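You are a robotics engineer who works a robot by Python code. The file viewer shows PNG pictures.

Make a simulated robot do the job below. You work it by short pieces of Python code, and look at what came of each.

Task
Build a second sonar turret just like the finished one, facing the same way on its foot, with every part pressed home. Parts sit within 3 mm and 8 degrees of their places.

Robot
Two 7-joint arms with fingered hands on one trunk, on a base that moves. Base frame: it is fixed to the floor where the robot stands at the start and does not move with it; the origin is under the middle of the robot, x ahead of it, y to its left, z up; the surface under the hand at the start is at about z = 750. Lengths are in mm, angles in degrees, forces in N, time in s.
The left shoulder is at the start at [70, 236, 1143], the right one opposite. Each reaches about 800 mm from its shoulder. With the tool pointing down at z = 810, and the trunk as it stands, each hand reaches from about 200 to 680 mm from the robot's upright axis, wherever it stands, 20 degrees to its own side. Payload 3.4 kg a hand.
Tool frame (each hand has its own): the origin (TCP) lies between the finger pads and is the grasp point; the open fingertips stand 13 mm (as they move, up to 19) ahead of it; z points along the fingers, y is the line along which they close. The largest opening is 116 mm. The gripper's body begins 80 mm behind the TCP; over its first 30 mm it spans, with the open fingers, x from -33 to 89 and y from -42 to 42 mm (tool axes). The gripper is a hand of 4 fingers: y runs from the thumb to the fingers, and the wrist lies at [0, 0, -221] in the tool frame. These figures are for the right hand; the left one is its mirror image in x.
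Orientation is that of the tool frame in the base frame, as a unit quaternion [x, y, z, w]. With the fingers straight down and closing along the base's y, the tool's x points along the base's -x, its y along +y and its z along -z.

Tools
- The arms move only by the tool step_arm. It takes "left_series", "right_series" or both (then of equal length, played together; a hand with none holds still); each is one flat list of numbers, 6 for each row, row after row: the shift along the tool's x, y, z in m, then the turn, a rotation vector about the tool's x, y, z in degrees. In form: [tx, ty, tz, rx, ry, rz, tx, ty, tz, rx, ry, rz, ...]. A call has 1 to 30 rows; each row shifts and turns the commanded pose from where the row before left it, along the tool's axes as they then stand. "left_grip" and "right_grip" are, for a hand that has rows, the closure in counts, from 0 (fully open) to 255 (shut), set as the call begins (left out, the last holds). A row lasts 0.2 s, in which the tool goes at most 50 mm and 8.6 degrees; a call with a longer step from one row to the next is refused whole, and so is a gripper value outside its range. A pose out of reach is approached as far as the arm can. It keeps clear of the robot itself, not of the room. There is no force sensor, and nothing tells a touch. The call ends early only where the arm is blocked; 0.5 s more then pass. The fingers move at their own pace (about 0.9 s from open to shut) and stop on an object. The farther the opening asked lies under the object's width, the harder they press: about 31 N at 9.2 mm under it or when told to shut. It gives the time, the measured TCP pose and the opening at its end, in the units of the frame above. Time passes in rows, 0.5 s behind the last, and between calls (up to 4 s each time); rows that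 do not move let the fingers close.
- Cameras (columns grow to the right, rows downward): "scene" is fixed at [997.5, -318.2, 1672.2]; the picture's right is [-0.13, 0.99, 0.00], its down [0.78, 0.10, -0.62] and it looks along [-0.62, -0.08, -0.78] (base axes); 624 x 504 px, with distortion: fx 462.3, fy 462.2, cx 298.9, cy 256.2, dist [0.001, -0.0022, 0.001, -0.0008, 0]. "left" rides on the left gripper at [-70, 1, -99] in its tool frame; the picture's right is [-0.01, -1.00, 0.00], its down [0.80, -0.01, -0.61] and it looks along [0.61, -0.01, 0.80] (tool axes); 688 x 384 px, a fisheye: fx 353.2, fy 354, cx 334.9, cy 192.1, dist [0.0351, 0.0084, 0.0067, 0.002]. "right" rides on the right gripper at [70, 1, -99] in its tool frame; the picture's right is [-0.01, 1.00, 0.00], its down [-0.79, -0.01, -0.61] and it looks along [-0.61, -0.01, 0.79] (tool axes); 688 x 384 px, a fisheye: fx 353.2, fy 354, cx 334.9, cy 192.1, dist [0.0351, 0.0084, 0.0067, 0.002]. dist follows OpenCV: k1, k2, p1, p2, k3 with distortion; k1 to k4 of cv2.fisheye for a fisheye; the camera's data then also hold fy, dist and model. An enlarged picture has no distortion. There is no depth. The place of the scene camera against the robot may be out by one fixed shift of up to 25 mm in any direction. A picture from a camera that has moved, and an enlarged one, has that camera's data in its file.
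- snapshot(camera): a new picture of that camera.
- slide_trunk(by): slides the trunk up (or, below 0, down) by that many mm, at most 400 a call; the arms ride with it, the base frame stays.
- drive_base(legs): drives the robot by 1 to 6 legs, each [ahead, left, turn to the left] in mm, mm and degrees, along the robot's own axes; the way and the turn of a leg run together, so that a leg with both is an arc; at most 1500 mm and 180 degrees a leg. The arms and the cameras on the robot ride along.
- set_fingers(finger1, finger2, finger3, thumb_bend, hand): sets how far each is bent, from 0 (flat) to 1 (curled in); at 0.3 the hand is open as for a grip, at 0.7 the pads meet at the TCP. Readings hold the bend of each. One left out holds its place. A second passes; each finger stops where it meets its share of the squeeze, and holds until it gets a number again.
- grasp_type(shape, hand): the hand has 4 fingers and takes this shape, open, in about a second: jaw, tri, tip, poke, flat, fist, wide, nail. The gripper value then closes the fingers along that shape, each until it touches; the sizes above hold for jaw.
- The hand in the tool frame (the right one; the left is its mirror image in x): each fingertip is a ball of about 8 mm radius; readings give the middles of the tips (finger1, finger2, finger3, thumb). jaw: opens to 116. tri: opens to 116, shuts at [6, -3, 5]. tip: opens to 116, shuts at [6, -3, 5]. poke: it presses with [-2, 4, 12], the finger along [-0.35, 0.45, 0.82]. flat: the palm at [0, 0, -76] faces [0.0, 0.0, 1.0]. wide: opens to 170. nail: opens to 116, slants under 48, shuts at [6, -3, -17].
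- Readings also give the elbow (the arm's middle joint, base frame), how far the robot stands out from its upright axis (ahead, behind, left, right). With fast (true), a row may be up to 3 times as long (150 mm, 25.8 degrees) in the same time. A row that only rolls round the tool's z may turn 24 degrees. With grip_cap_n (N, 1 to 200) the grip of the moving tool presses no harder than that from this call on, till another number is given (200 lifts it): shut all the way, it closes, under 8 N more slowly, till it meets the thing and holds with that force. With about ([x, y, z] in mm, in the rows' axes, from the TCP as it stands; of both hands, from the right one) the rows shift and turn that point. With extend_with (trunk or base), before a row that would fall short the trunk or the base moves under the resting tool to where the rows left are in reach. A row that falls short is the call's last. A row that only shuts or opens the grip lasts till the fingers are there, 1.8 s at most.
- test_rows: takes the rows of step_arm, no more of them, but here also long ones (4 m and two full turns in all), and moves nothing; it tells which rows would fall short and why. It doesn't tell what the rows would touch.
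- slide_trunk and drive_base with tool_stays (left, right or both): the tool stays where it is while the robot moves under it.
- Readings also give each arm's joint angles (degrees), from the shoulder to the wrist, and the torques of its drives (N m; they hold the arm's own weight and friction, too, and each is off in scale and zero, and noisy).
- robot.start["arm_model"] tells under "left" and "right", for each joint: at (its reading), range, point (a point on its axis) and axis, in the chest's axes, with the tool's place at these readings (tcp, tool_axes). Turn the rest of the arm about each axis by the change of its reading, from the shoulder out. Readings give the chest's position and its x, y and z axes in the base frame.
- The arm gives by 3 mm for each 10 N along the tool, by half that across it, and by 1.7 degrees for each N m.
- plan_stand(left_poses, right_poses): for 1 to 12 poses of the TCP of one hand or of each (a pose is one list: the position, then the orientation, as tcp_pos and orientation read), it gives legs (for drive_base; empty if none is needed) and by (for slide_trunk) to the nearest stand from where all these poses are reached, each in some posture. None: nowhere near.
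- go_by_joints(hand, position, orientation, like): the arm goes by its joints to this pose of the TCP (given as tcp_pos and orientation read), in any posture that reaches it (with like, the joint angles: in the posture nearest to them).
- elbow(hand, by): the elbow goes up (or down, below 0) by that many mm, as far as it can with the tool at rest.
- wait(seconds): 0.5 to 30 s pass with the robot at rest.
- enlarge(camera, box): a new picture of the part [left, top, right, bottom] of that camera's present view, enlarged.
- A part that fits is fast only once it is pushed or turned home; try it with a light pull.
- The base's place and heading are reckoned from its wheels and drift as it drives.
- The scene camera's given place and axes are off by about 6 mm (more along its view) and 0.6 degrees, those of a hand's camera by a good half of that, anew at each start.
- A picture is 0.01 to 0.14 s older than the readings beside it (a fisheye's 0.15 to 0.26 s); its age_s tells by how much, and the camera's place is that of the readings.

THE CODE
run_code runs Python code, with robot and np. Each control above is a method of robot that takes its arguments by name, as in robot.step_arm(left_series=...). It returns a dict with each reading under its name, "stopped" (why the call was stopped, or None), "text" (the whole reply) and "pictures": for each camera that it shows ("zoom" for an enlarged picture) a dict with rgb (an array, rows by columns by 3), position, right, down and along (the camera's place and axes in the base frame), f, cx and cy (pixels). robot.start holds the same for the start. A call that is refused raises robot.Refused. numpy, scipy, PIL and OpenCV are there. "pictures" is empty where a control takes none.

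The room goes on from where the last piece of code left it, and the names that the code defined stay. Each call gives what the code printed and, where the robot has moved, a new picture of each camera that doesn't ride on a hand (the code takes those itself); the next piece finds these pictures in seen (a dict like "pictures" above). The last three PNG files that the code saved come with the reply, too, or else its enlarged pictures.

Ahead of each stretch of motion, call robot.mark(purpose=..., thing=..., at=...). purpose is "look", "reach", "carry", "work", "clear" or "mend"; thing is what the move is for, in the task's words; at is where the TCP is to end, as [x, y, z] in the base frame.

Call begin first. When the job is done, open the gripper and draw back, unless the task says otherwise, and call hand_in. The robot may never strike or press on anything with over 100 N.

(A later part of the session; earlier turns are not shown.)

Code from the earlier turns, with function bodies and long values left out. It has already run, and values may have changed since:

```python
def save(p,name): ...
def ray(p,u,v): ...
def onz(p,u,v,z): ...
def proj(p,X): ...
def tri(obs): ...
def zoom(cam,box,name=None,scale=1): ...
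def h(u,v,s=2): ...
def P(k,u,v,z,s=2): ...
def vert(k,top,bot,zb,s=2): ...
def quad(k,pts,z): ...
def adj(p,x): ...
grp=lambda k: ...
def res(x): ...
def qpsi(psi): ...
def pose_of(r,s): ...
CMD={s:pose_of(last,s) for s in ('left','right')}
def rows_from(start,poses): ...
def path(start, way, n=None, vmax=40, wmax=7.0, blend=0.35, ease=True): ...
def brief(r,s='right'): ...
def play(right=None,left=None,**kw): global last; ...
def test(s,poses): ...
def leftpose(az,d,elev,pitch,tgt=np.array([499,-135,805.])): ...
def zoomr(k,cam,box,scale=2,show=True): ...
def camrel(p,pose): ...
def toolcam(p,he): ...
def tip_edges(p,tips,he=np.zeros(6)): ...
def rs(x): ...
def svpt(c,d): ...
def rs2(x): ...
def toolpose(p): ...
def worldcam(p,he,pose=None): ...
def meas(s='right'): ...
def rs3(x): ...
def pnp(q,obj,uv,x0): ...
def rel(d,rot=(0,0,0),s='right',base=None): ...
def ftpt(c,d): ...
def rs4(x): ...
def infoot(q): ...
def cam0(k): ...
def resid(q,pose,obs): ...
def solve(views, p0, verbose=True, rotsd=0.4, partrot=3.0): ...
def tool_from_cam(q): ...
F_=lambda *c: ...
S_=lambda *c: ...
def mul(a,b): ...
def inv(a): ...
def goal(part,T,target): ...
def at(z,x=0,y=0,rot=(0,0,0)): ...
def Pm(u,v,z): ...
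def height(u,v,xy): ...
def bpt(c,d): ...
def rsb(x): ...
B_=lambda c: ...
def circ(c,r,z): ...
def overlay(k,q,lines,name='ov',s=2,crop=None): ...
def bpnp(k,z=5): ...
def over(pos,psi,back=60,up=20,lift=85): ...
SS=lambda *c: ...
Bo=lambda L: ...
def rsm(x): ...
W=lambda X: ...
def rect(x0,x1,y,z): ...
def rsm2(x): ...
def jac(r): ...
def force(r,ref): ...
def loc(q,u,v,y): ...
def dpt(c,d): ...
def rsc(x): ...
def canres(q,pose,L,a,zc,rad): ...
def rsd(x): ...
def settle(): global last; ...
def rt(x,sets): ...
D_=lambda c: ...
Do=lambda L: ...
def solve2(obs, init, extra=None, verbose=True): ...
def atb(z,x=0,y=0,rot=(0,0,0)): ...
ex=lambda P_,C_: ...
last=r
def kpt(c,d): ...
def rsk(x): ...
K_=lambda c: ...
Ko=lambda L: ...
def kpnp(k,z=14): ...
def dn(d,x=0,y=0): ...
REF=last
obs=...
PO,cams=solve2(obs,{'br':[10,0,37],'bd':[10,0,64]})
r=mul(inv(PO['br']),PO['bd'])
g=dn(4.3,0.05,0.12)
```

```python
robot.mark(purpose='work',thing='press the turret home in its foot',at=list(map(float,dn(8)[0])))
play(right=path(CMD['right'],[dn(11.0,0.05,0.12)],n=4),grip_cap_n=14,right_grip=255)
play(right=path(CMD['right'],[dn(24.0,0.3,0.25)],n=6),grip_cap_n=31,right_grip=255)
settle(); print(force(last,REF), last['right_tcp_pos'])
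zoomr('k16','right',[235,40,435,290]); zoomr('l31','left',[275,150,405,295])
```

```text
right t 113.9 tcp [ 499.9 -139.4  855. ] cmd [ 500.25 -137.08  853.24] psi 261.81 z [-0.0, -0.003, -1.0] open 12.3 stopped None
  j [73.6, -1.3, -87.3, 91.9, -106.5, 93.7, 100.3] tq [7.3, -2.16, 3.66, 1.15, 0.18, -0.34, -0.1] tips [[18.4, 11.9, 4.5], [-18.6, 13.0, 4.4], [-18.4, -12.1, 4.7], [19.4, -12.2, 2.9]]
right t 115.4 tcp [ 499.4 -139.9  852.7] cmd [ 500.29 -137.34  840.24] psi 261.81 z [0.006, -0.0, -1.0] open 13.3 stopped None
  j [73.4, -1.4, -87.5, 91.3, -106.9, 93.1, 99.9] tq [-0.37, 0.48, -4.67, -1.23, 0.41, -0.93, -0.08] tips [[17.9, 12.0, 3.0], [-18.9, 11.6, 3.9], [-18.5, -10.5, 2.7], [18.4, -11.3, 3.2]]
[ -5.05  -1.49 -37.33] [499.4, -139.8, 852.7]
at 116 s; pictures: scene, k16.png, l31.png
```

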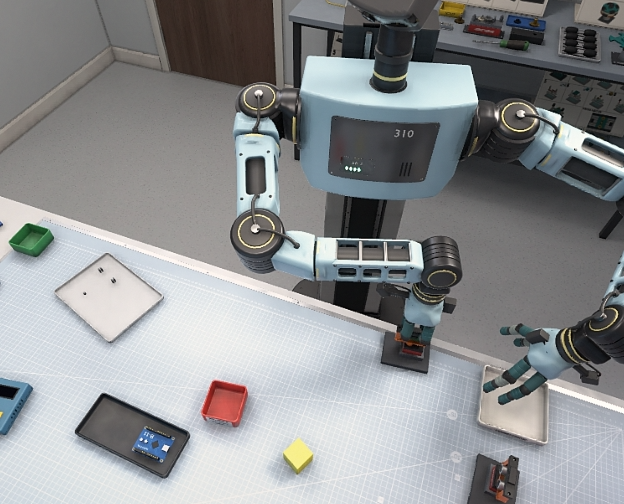

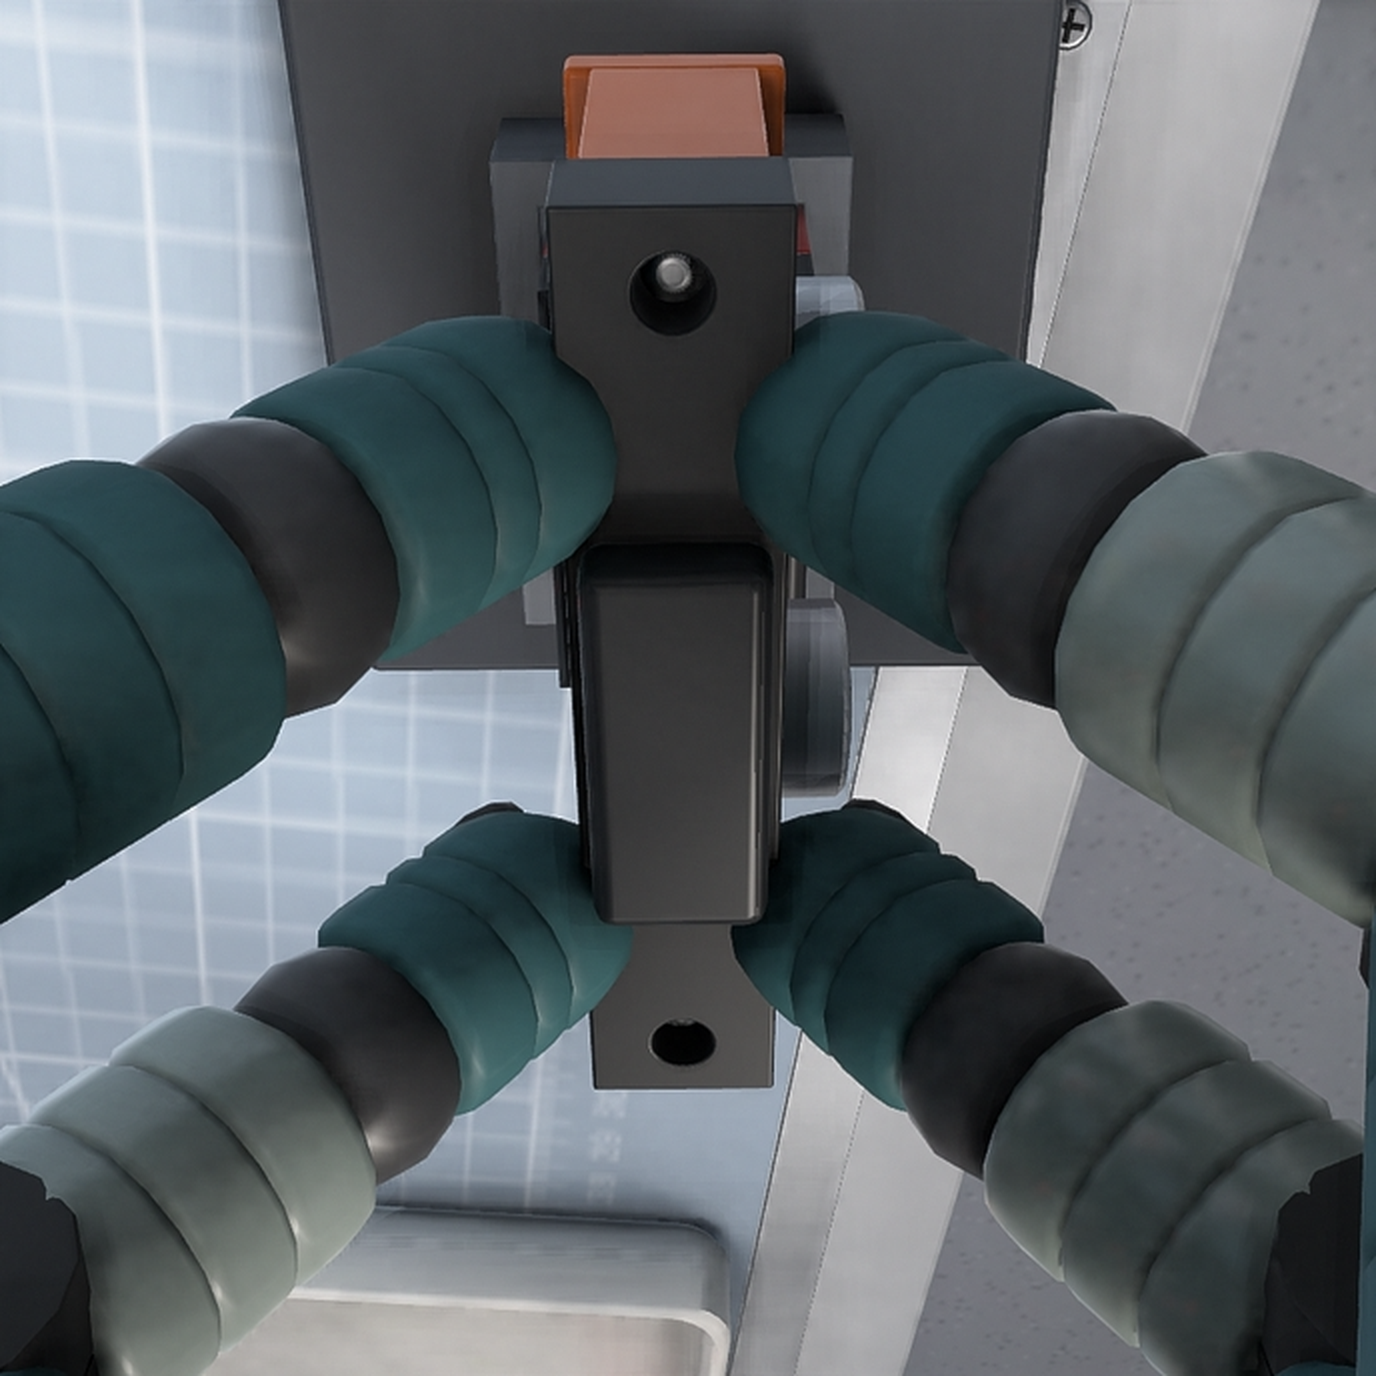

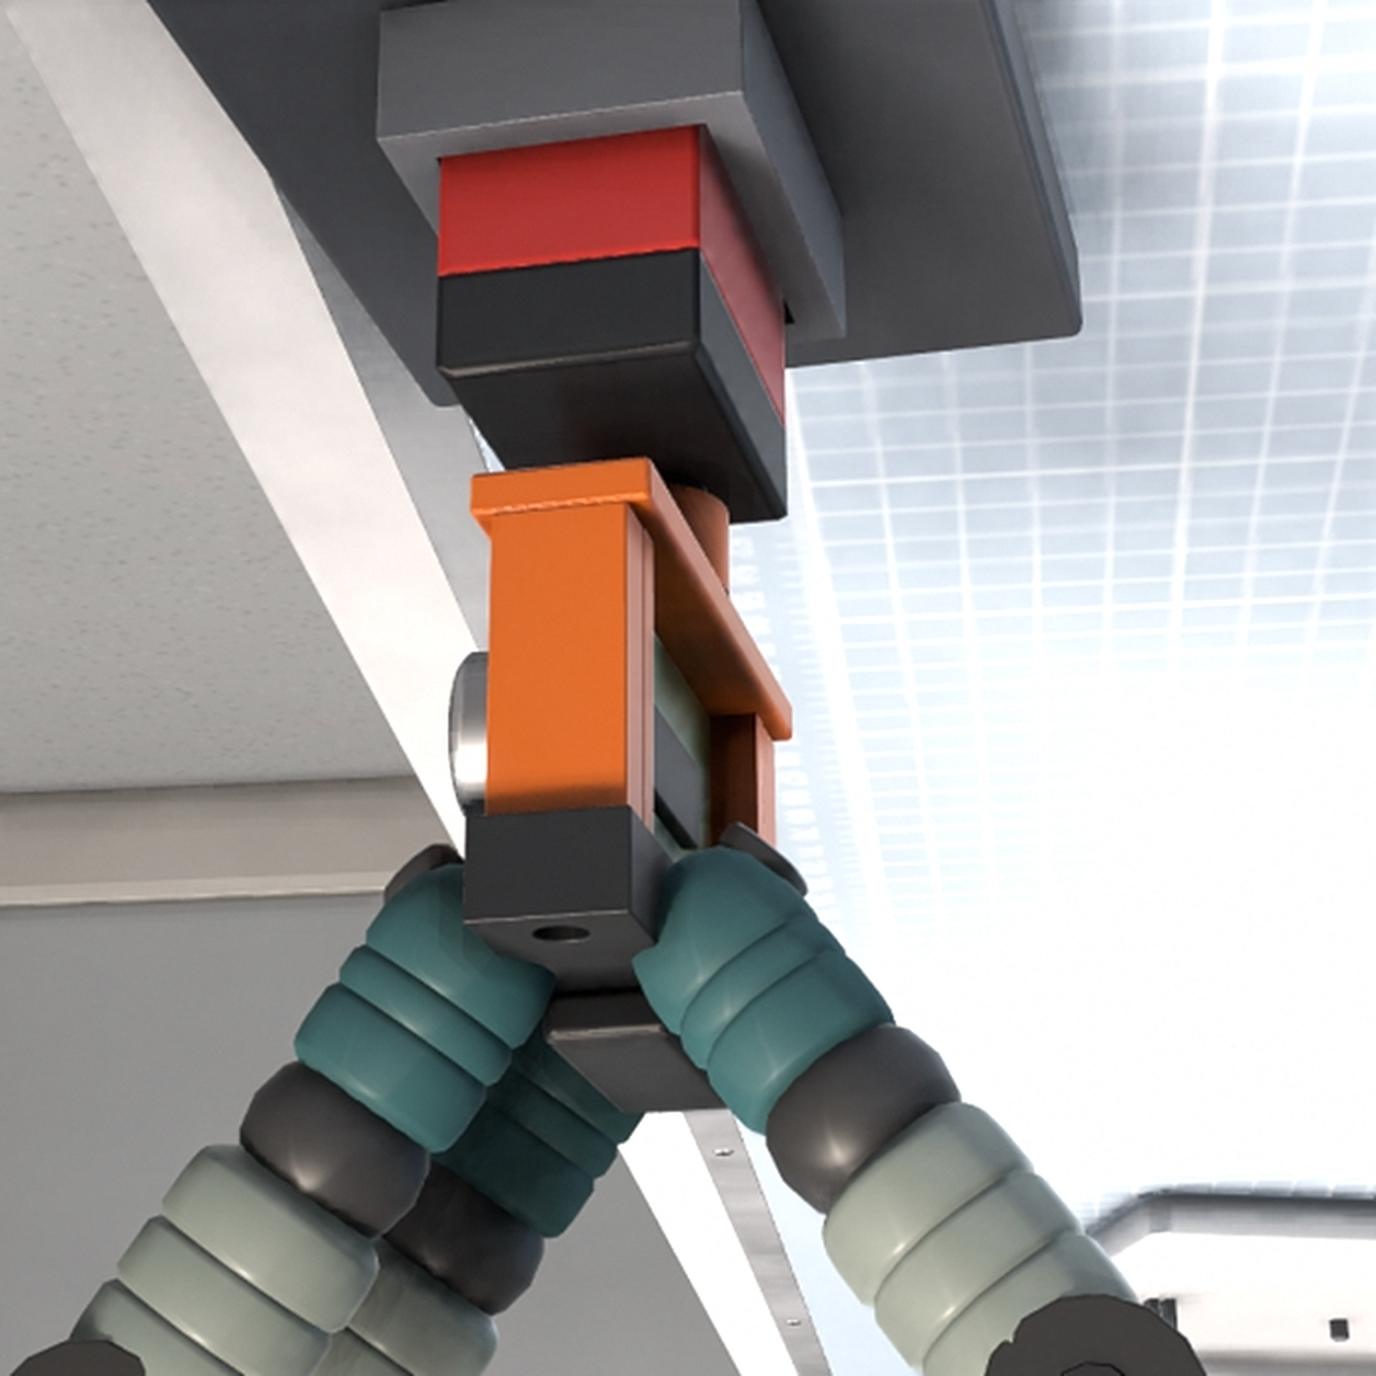

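```python
up=(CMD['right'][0]*np.array([1,1,0])+np.array([-15,-25,965.]),qpsi(262.3))
robot.mark(purpose='clear',thing='finished sonar turret',at=list(map(float,up[0])))
play(right=path(CMD['right'],[dn(8.5,0.05,0.12)],n=4),grip_cap_n=10,right_grip=255)
h=CMD['right']
way=[h,dn(8.0,0.05,0.12)]+path(dn(8.0,0.05,0.12),[dn(-40),up],n=7)
play(right=way,right_grip=0,grip_cap_n=200)
settle()
zoomr('l32','left',[275,150,405,295]); zoomr('k17','right',[215,20,455,260]); zoomr('s_end','scene',[370,300,450,380])
```

```text
right t 117.2 tcp [ 498.7 -139.3  853.8] cmd [ 500.27 -137.08  855.74] psi 261.81 z [0.001, -0.004, -1.0] open 12.6 stopped None
  j [73.7, -1.4, -87.3, 92.0, -106.4, 93.7, 100.5] tq [8.67, -1.36, 5.35, 2.03, 0.17, -0.03, -0.03] tips [[19.0, 12.0, 4.0], [-18.8, 12.6, 4.9], [-20.0, -12.3, 4.1], [19.0, -12.3, 3.2]]
right t 120.8 tcp [ 484.3 -162.   962.9] cmd [ 485.29 -162.34  965.  ] psi 262.30 z [0.003, -0.003, -1.0] open 115.6 stopped None
  j [88.3, 3.1, -80.9, 101.1, -90.2, 99.4, 105.5] tq [10.4, -0.49, 6.32, -0.01, 0.13, 0.19, -0.12] tips [[18.9, 66.3, 3.3], [-19.3, 65.4, 5.2], [-19.4, -66.1, 3.5], [19.3, -65.9, 5.4]]
at 121 s; pictures: scene, l32.png, k17.png, s_end.png
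```

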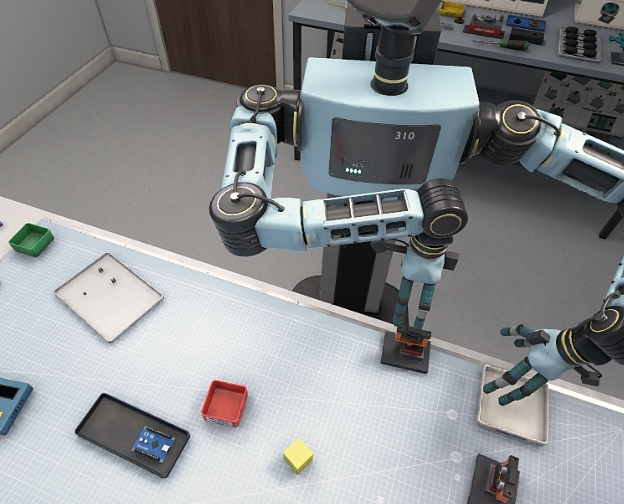

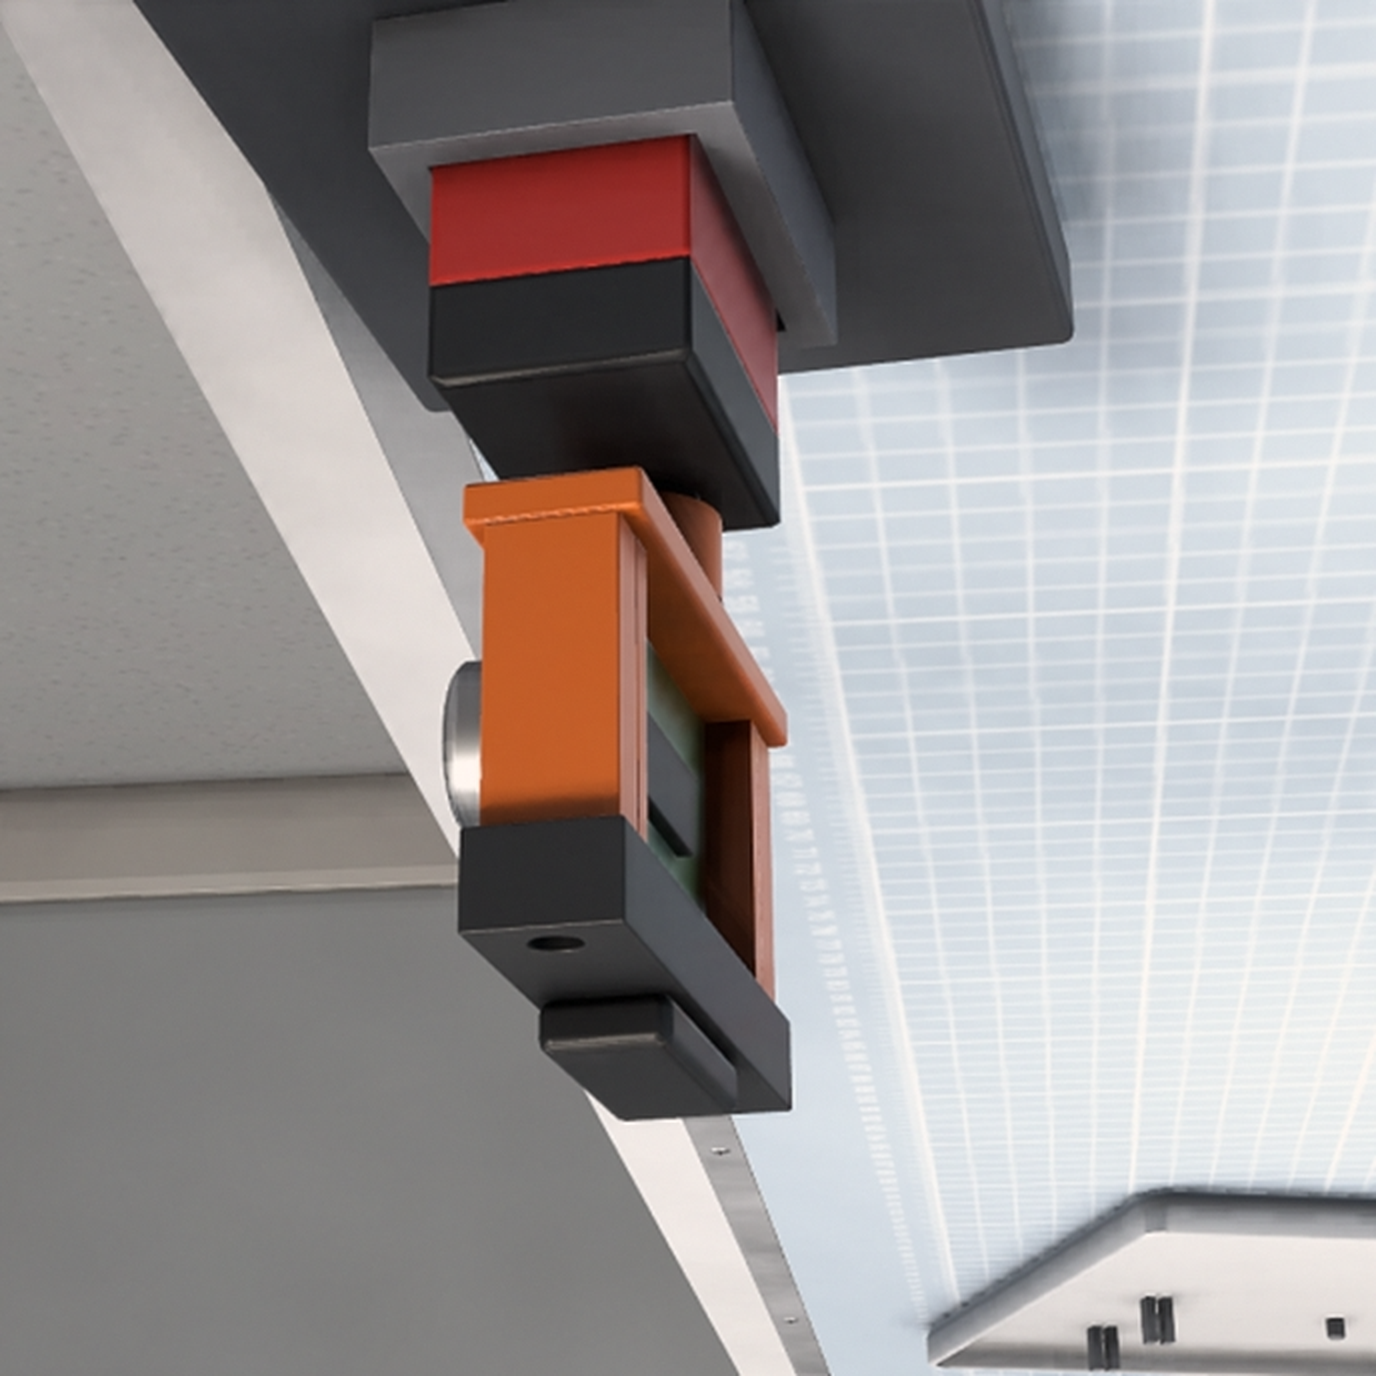

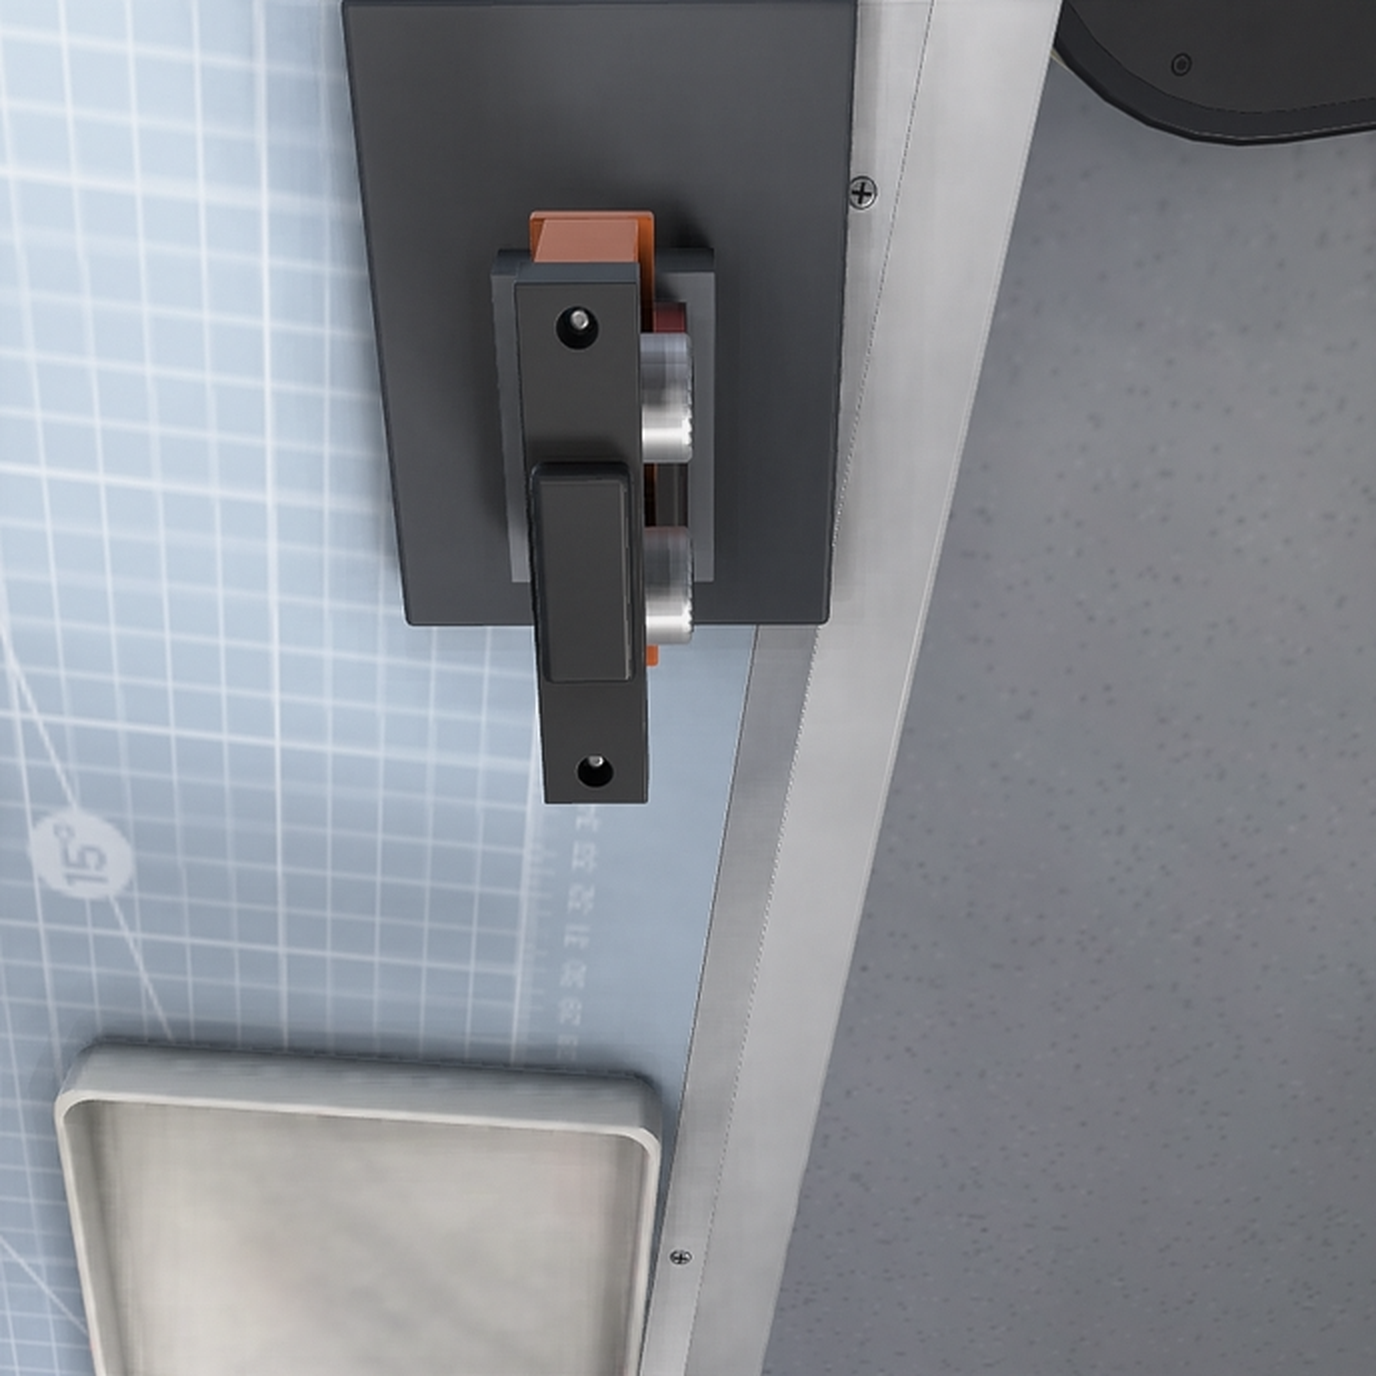

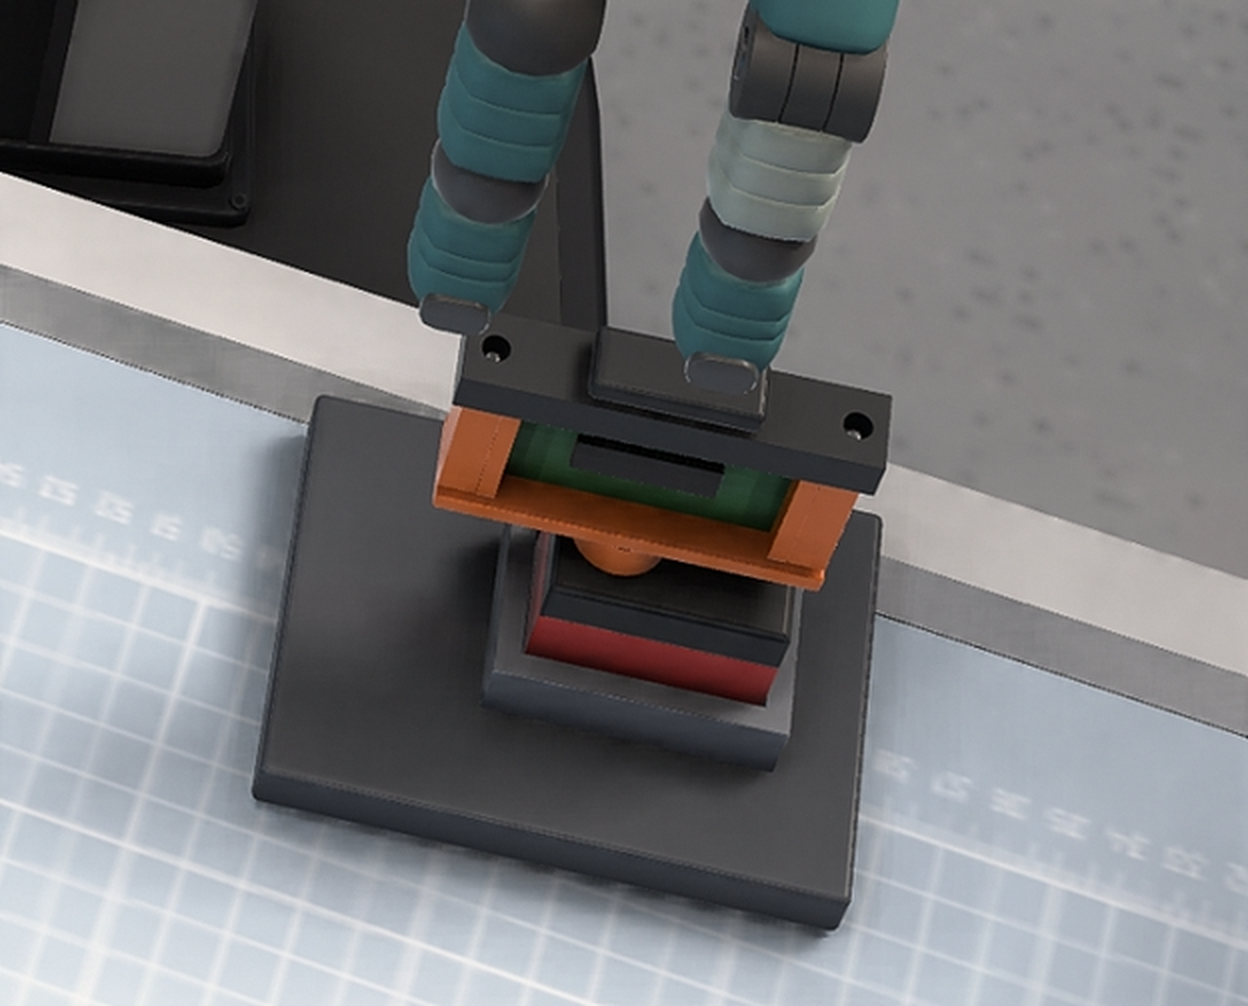

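```python
obs=[('k17','r',None,[(F_('o',1,1),491,276),(F_('o',1,-1),714,272),(F_('ob',1,1),499,250),(F_('ob',1,-1),713,247),(F_('o',-1,1),513,583),(F_('o',-1,-1),713,581)]),
('k17','r','br',Bo([('xo w 0',544,219),('xo -w 0',636,218)])),
('k17','r','bd',Ko([('L W H',515,284),('L -W H',640,282),('-L W H',545,803),('-L -W H',648,802),('L W 0',520,264),('L -W 0',639,262),('xh 0 H',577,328),('-xh 0 H',595,771)])),
('l32','l',None,[(F_('o',-1,-1),368,149),(F_('o',-1,1),733,100),(F_('o',1,1),837,344),(F_('i',-1,-1),427,168),(F_('i',-1,1),697,134),(F_('ob',-1,-1),372,21)]),
('l32','l','br',Bo([('-xo -w 0',485,526),('-xo w 0',618,513),('xi w 0',751,720)])),
('l32','l','bd',Ko([('-L -W 0',461,828),('-L W 0',624,815),('-L -W H',459,932),('-L W H',624,920),('-xh 0 H',556,942),('L W 0',790,1021),('L W H',792,1109)]))]
PO,cams=solve2(obs,{'br':[10,0,37],'bd':[10,0,64]})
r=mul(inv(PO['br']),PO['bd']); print(r[0], r[1].as_rotvec(degrees=True))
zoomr('s_model','scene',[455,440,535,504]); zoomr('s_all','scene',[340,290,580,504])
```

```text
Traceback (most recent call last):
  File "code97", line 7, in <module>
    PO,cams=solve2(obs,{'br':[10,0,37],'bd':[10,0,64]})
            ~~~~~~^^^^^^^^^^^^^^^^^^^^^^^^^^^^^^^^^^^^^
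  File "code62", line 18, in solve2
    f=least_squares(F,x0,loss='soft_l1',f_scale=1.5); sd=np.sqrt(np.diag(np.linalg.inv(f.jac.T@f.jac)))
  File "code62", line 11, in F
    for k,c,n,O in obs: r+=resid(cams[k],poses.get(n),O)
                           ~~~~~^^^^^^^^^^^^^^^^^^^^^^^^
  File "code21", line 13, in resid
    pp=proj(q,W); m=np.array(h(u,v))
                             ~^^^^^
TypeError: 'tuple' object is not callable
at 121 s; pictures: none, as the robot has not moved
```

```python
import linecache,re
src=[l for k,v in linecache.cache.items() if k.startswith('code') and len(v)>2 for l in v[2] if re.match(r'\s*(h\s*=\s*lambda|def h\()',l)]
print(src)
if src: exec(src[-1].strip())
else: h=lambda u,v:((u+0.5)/2-0.5,(v+0.5)/2-0.5)
PO,cams=solve2(obs,{'br':[10,0,37],'bd':[10,0,64]})
r=mul(inv(PO['br']),PO['bd']); print(r[0], r[1].as_rotvec(degrees=True))
zoomr('s_model','scene',[455,440,535,504]); zoomr('s_all','scene',[340,290,580,504])
```

```text
['def h(u,v,s=2): return ((u+.5)/s-.5,(v+.5)/s-.5)\n']
br [ 9.79 -0.39 36.71  0.39  0.26 -0.16] sd [0.23 0.15 0.16 0.76 0.26 0.16]
bd [ 9.53 -0.43 64.33  0.4   0.11 -0.24] sd [0.36 0.22 0.21 0.37 0.2  0.13]
 cam [[ 0.75  1.26 -0.27  0.25 -0.11  0.02]
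 [ 2.36  0.67 -2.05  0.11  0.06  0.17]]
 res [ 0.1 -0.8 -0.3  0.3 -0.  -0.  -0.2  0.6 -0.  -0.2  0.2  0.1  0.2 -0.1 -0.1  0.1 -0.1 -0.2 -1.1  0.5  0.2  0.1  0.1  0.2 -0.  -0.6  0.1  0.1  0.5
  0.   0.3 -0.1  0.1  0.5 -0.4  1.2  0.2  0.1  0.4 -0.5 -0.6 -0.8  0.2 -0.2 -0.3 -0.   0.3  0.   0.1  0.  -0.8  0.1  0.8  0.3 -1.  -0.3  0.7 -0.1
  0.3  0.  -0.   0.2 -0.1 -0.3]
[-0.38  0.15 27.62] [ 0.01 -0.15 -0.08]
at 121 s; pictures: s_model.png, s_all.png
```

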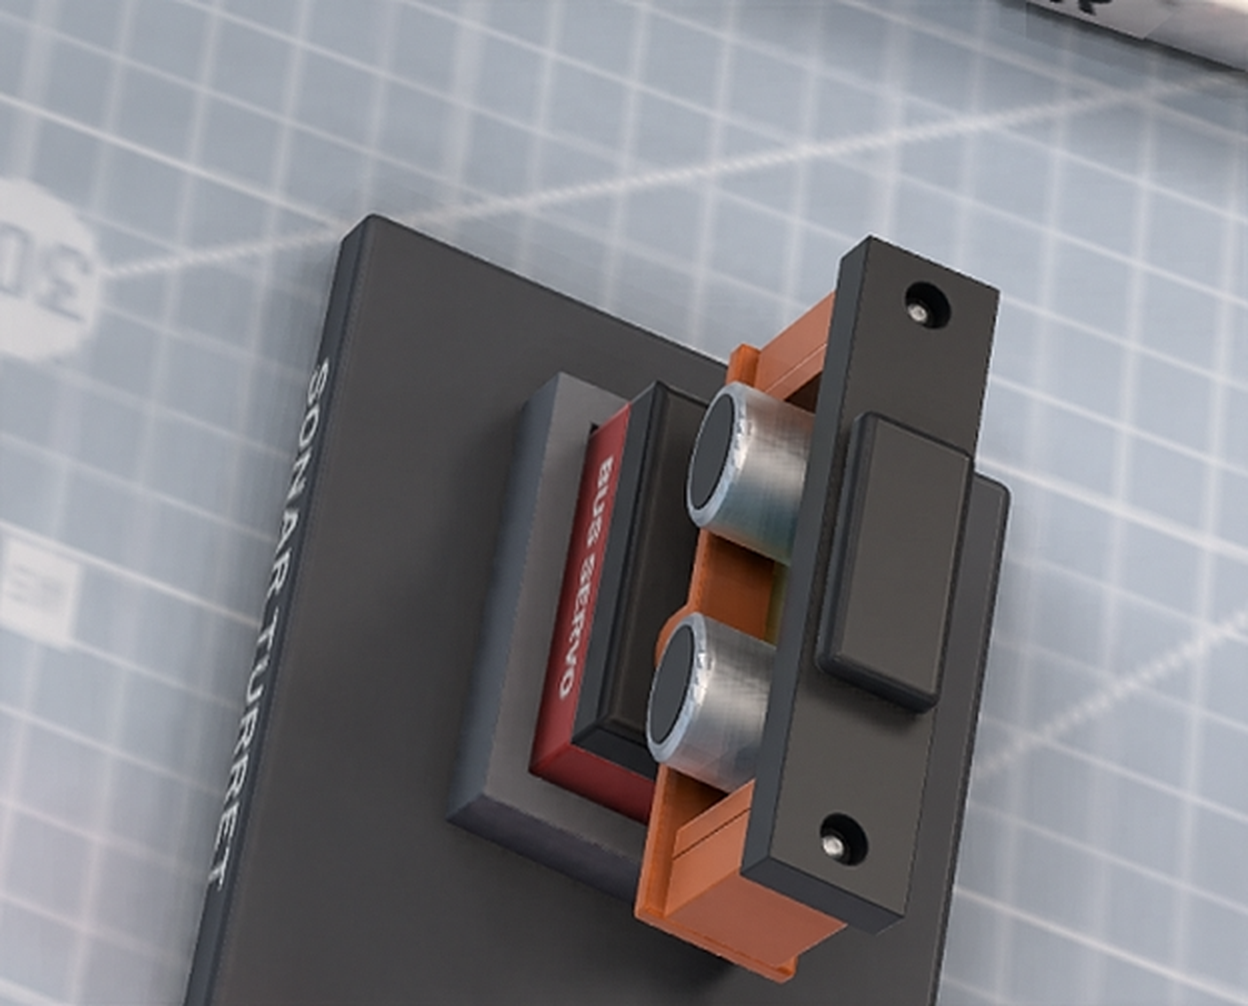

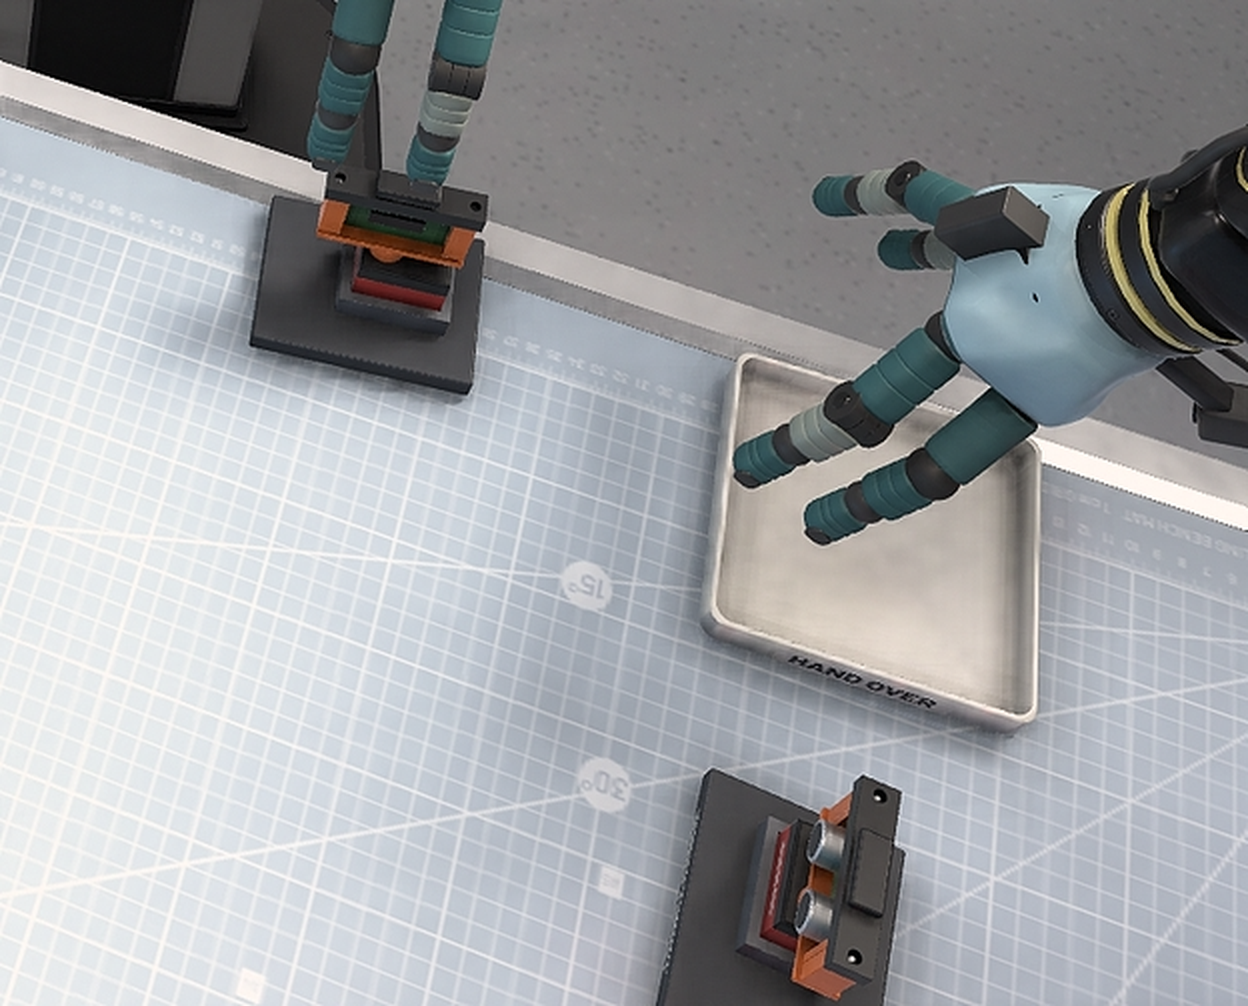

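Request:
hand_in()

```text
Handed in.
```

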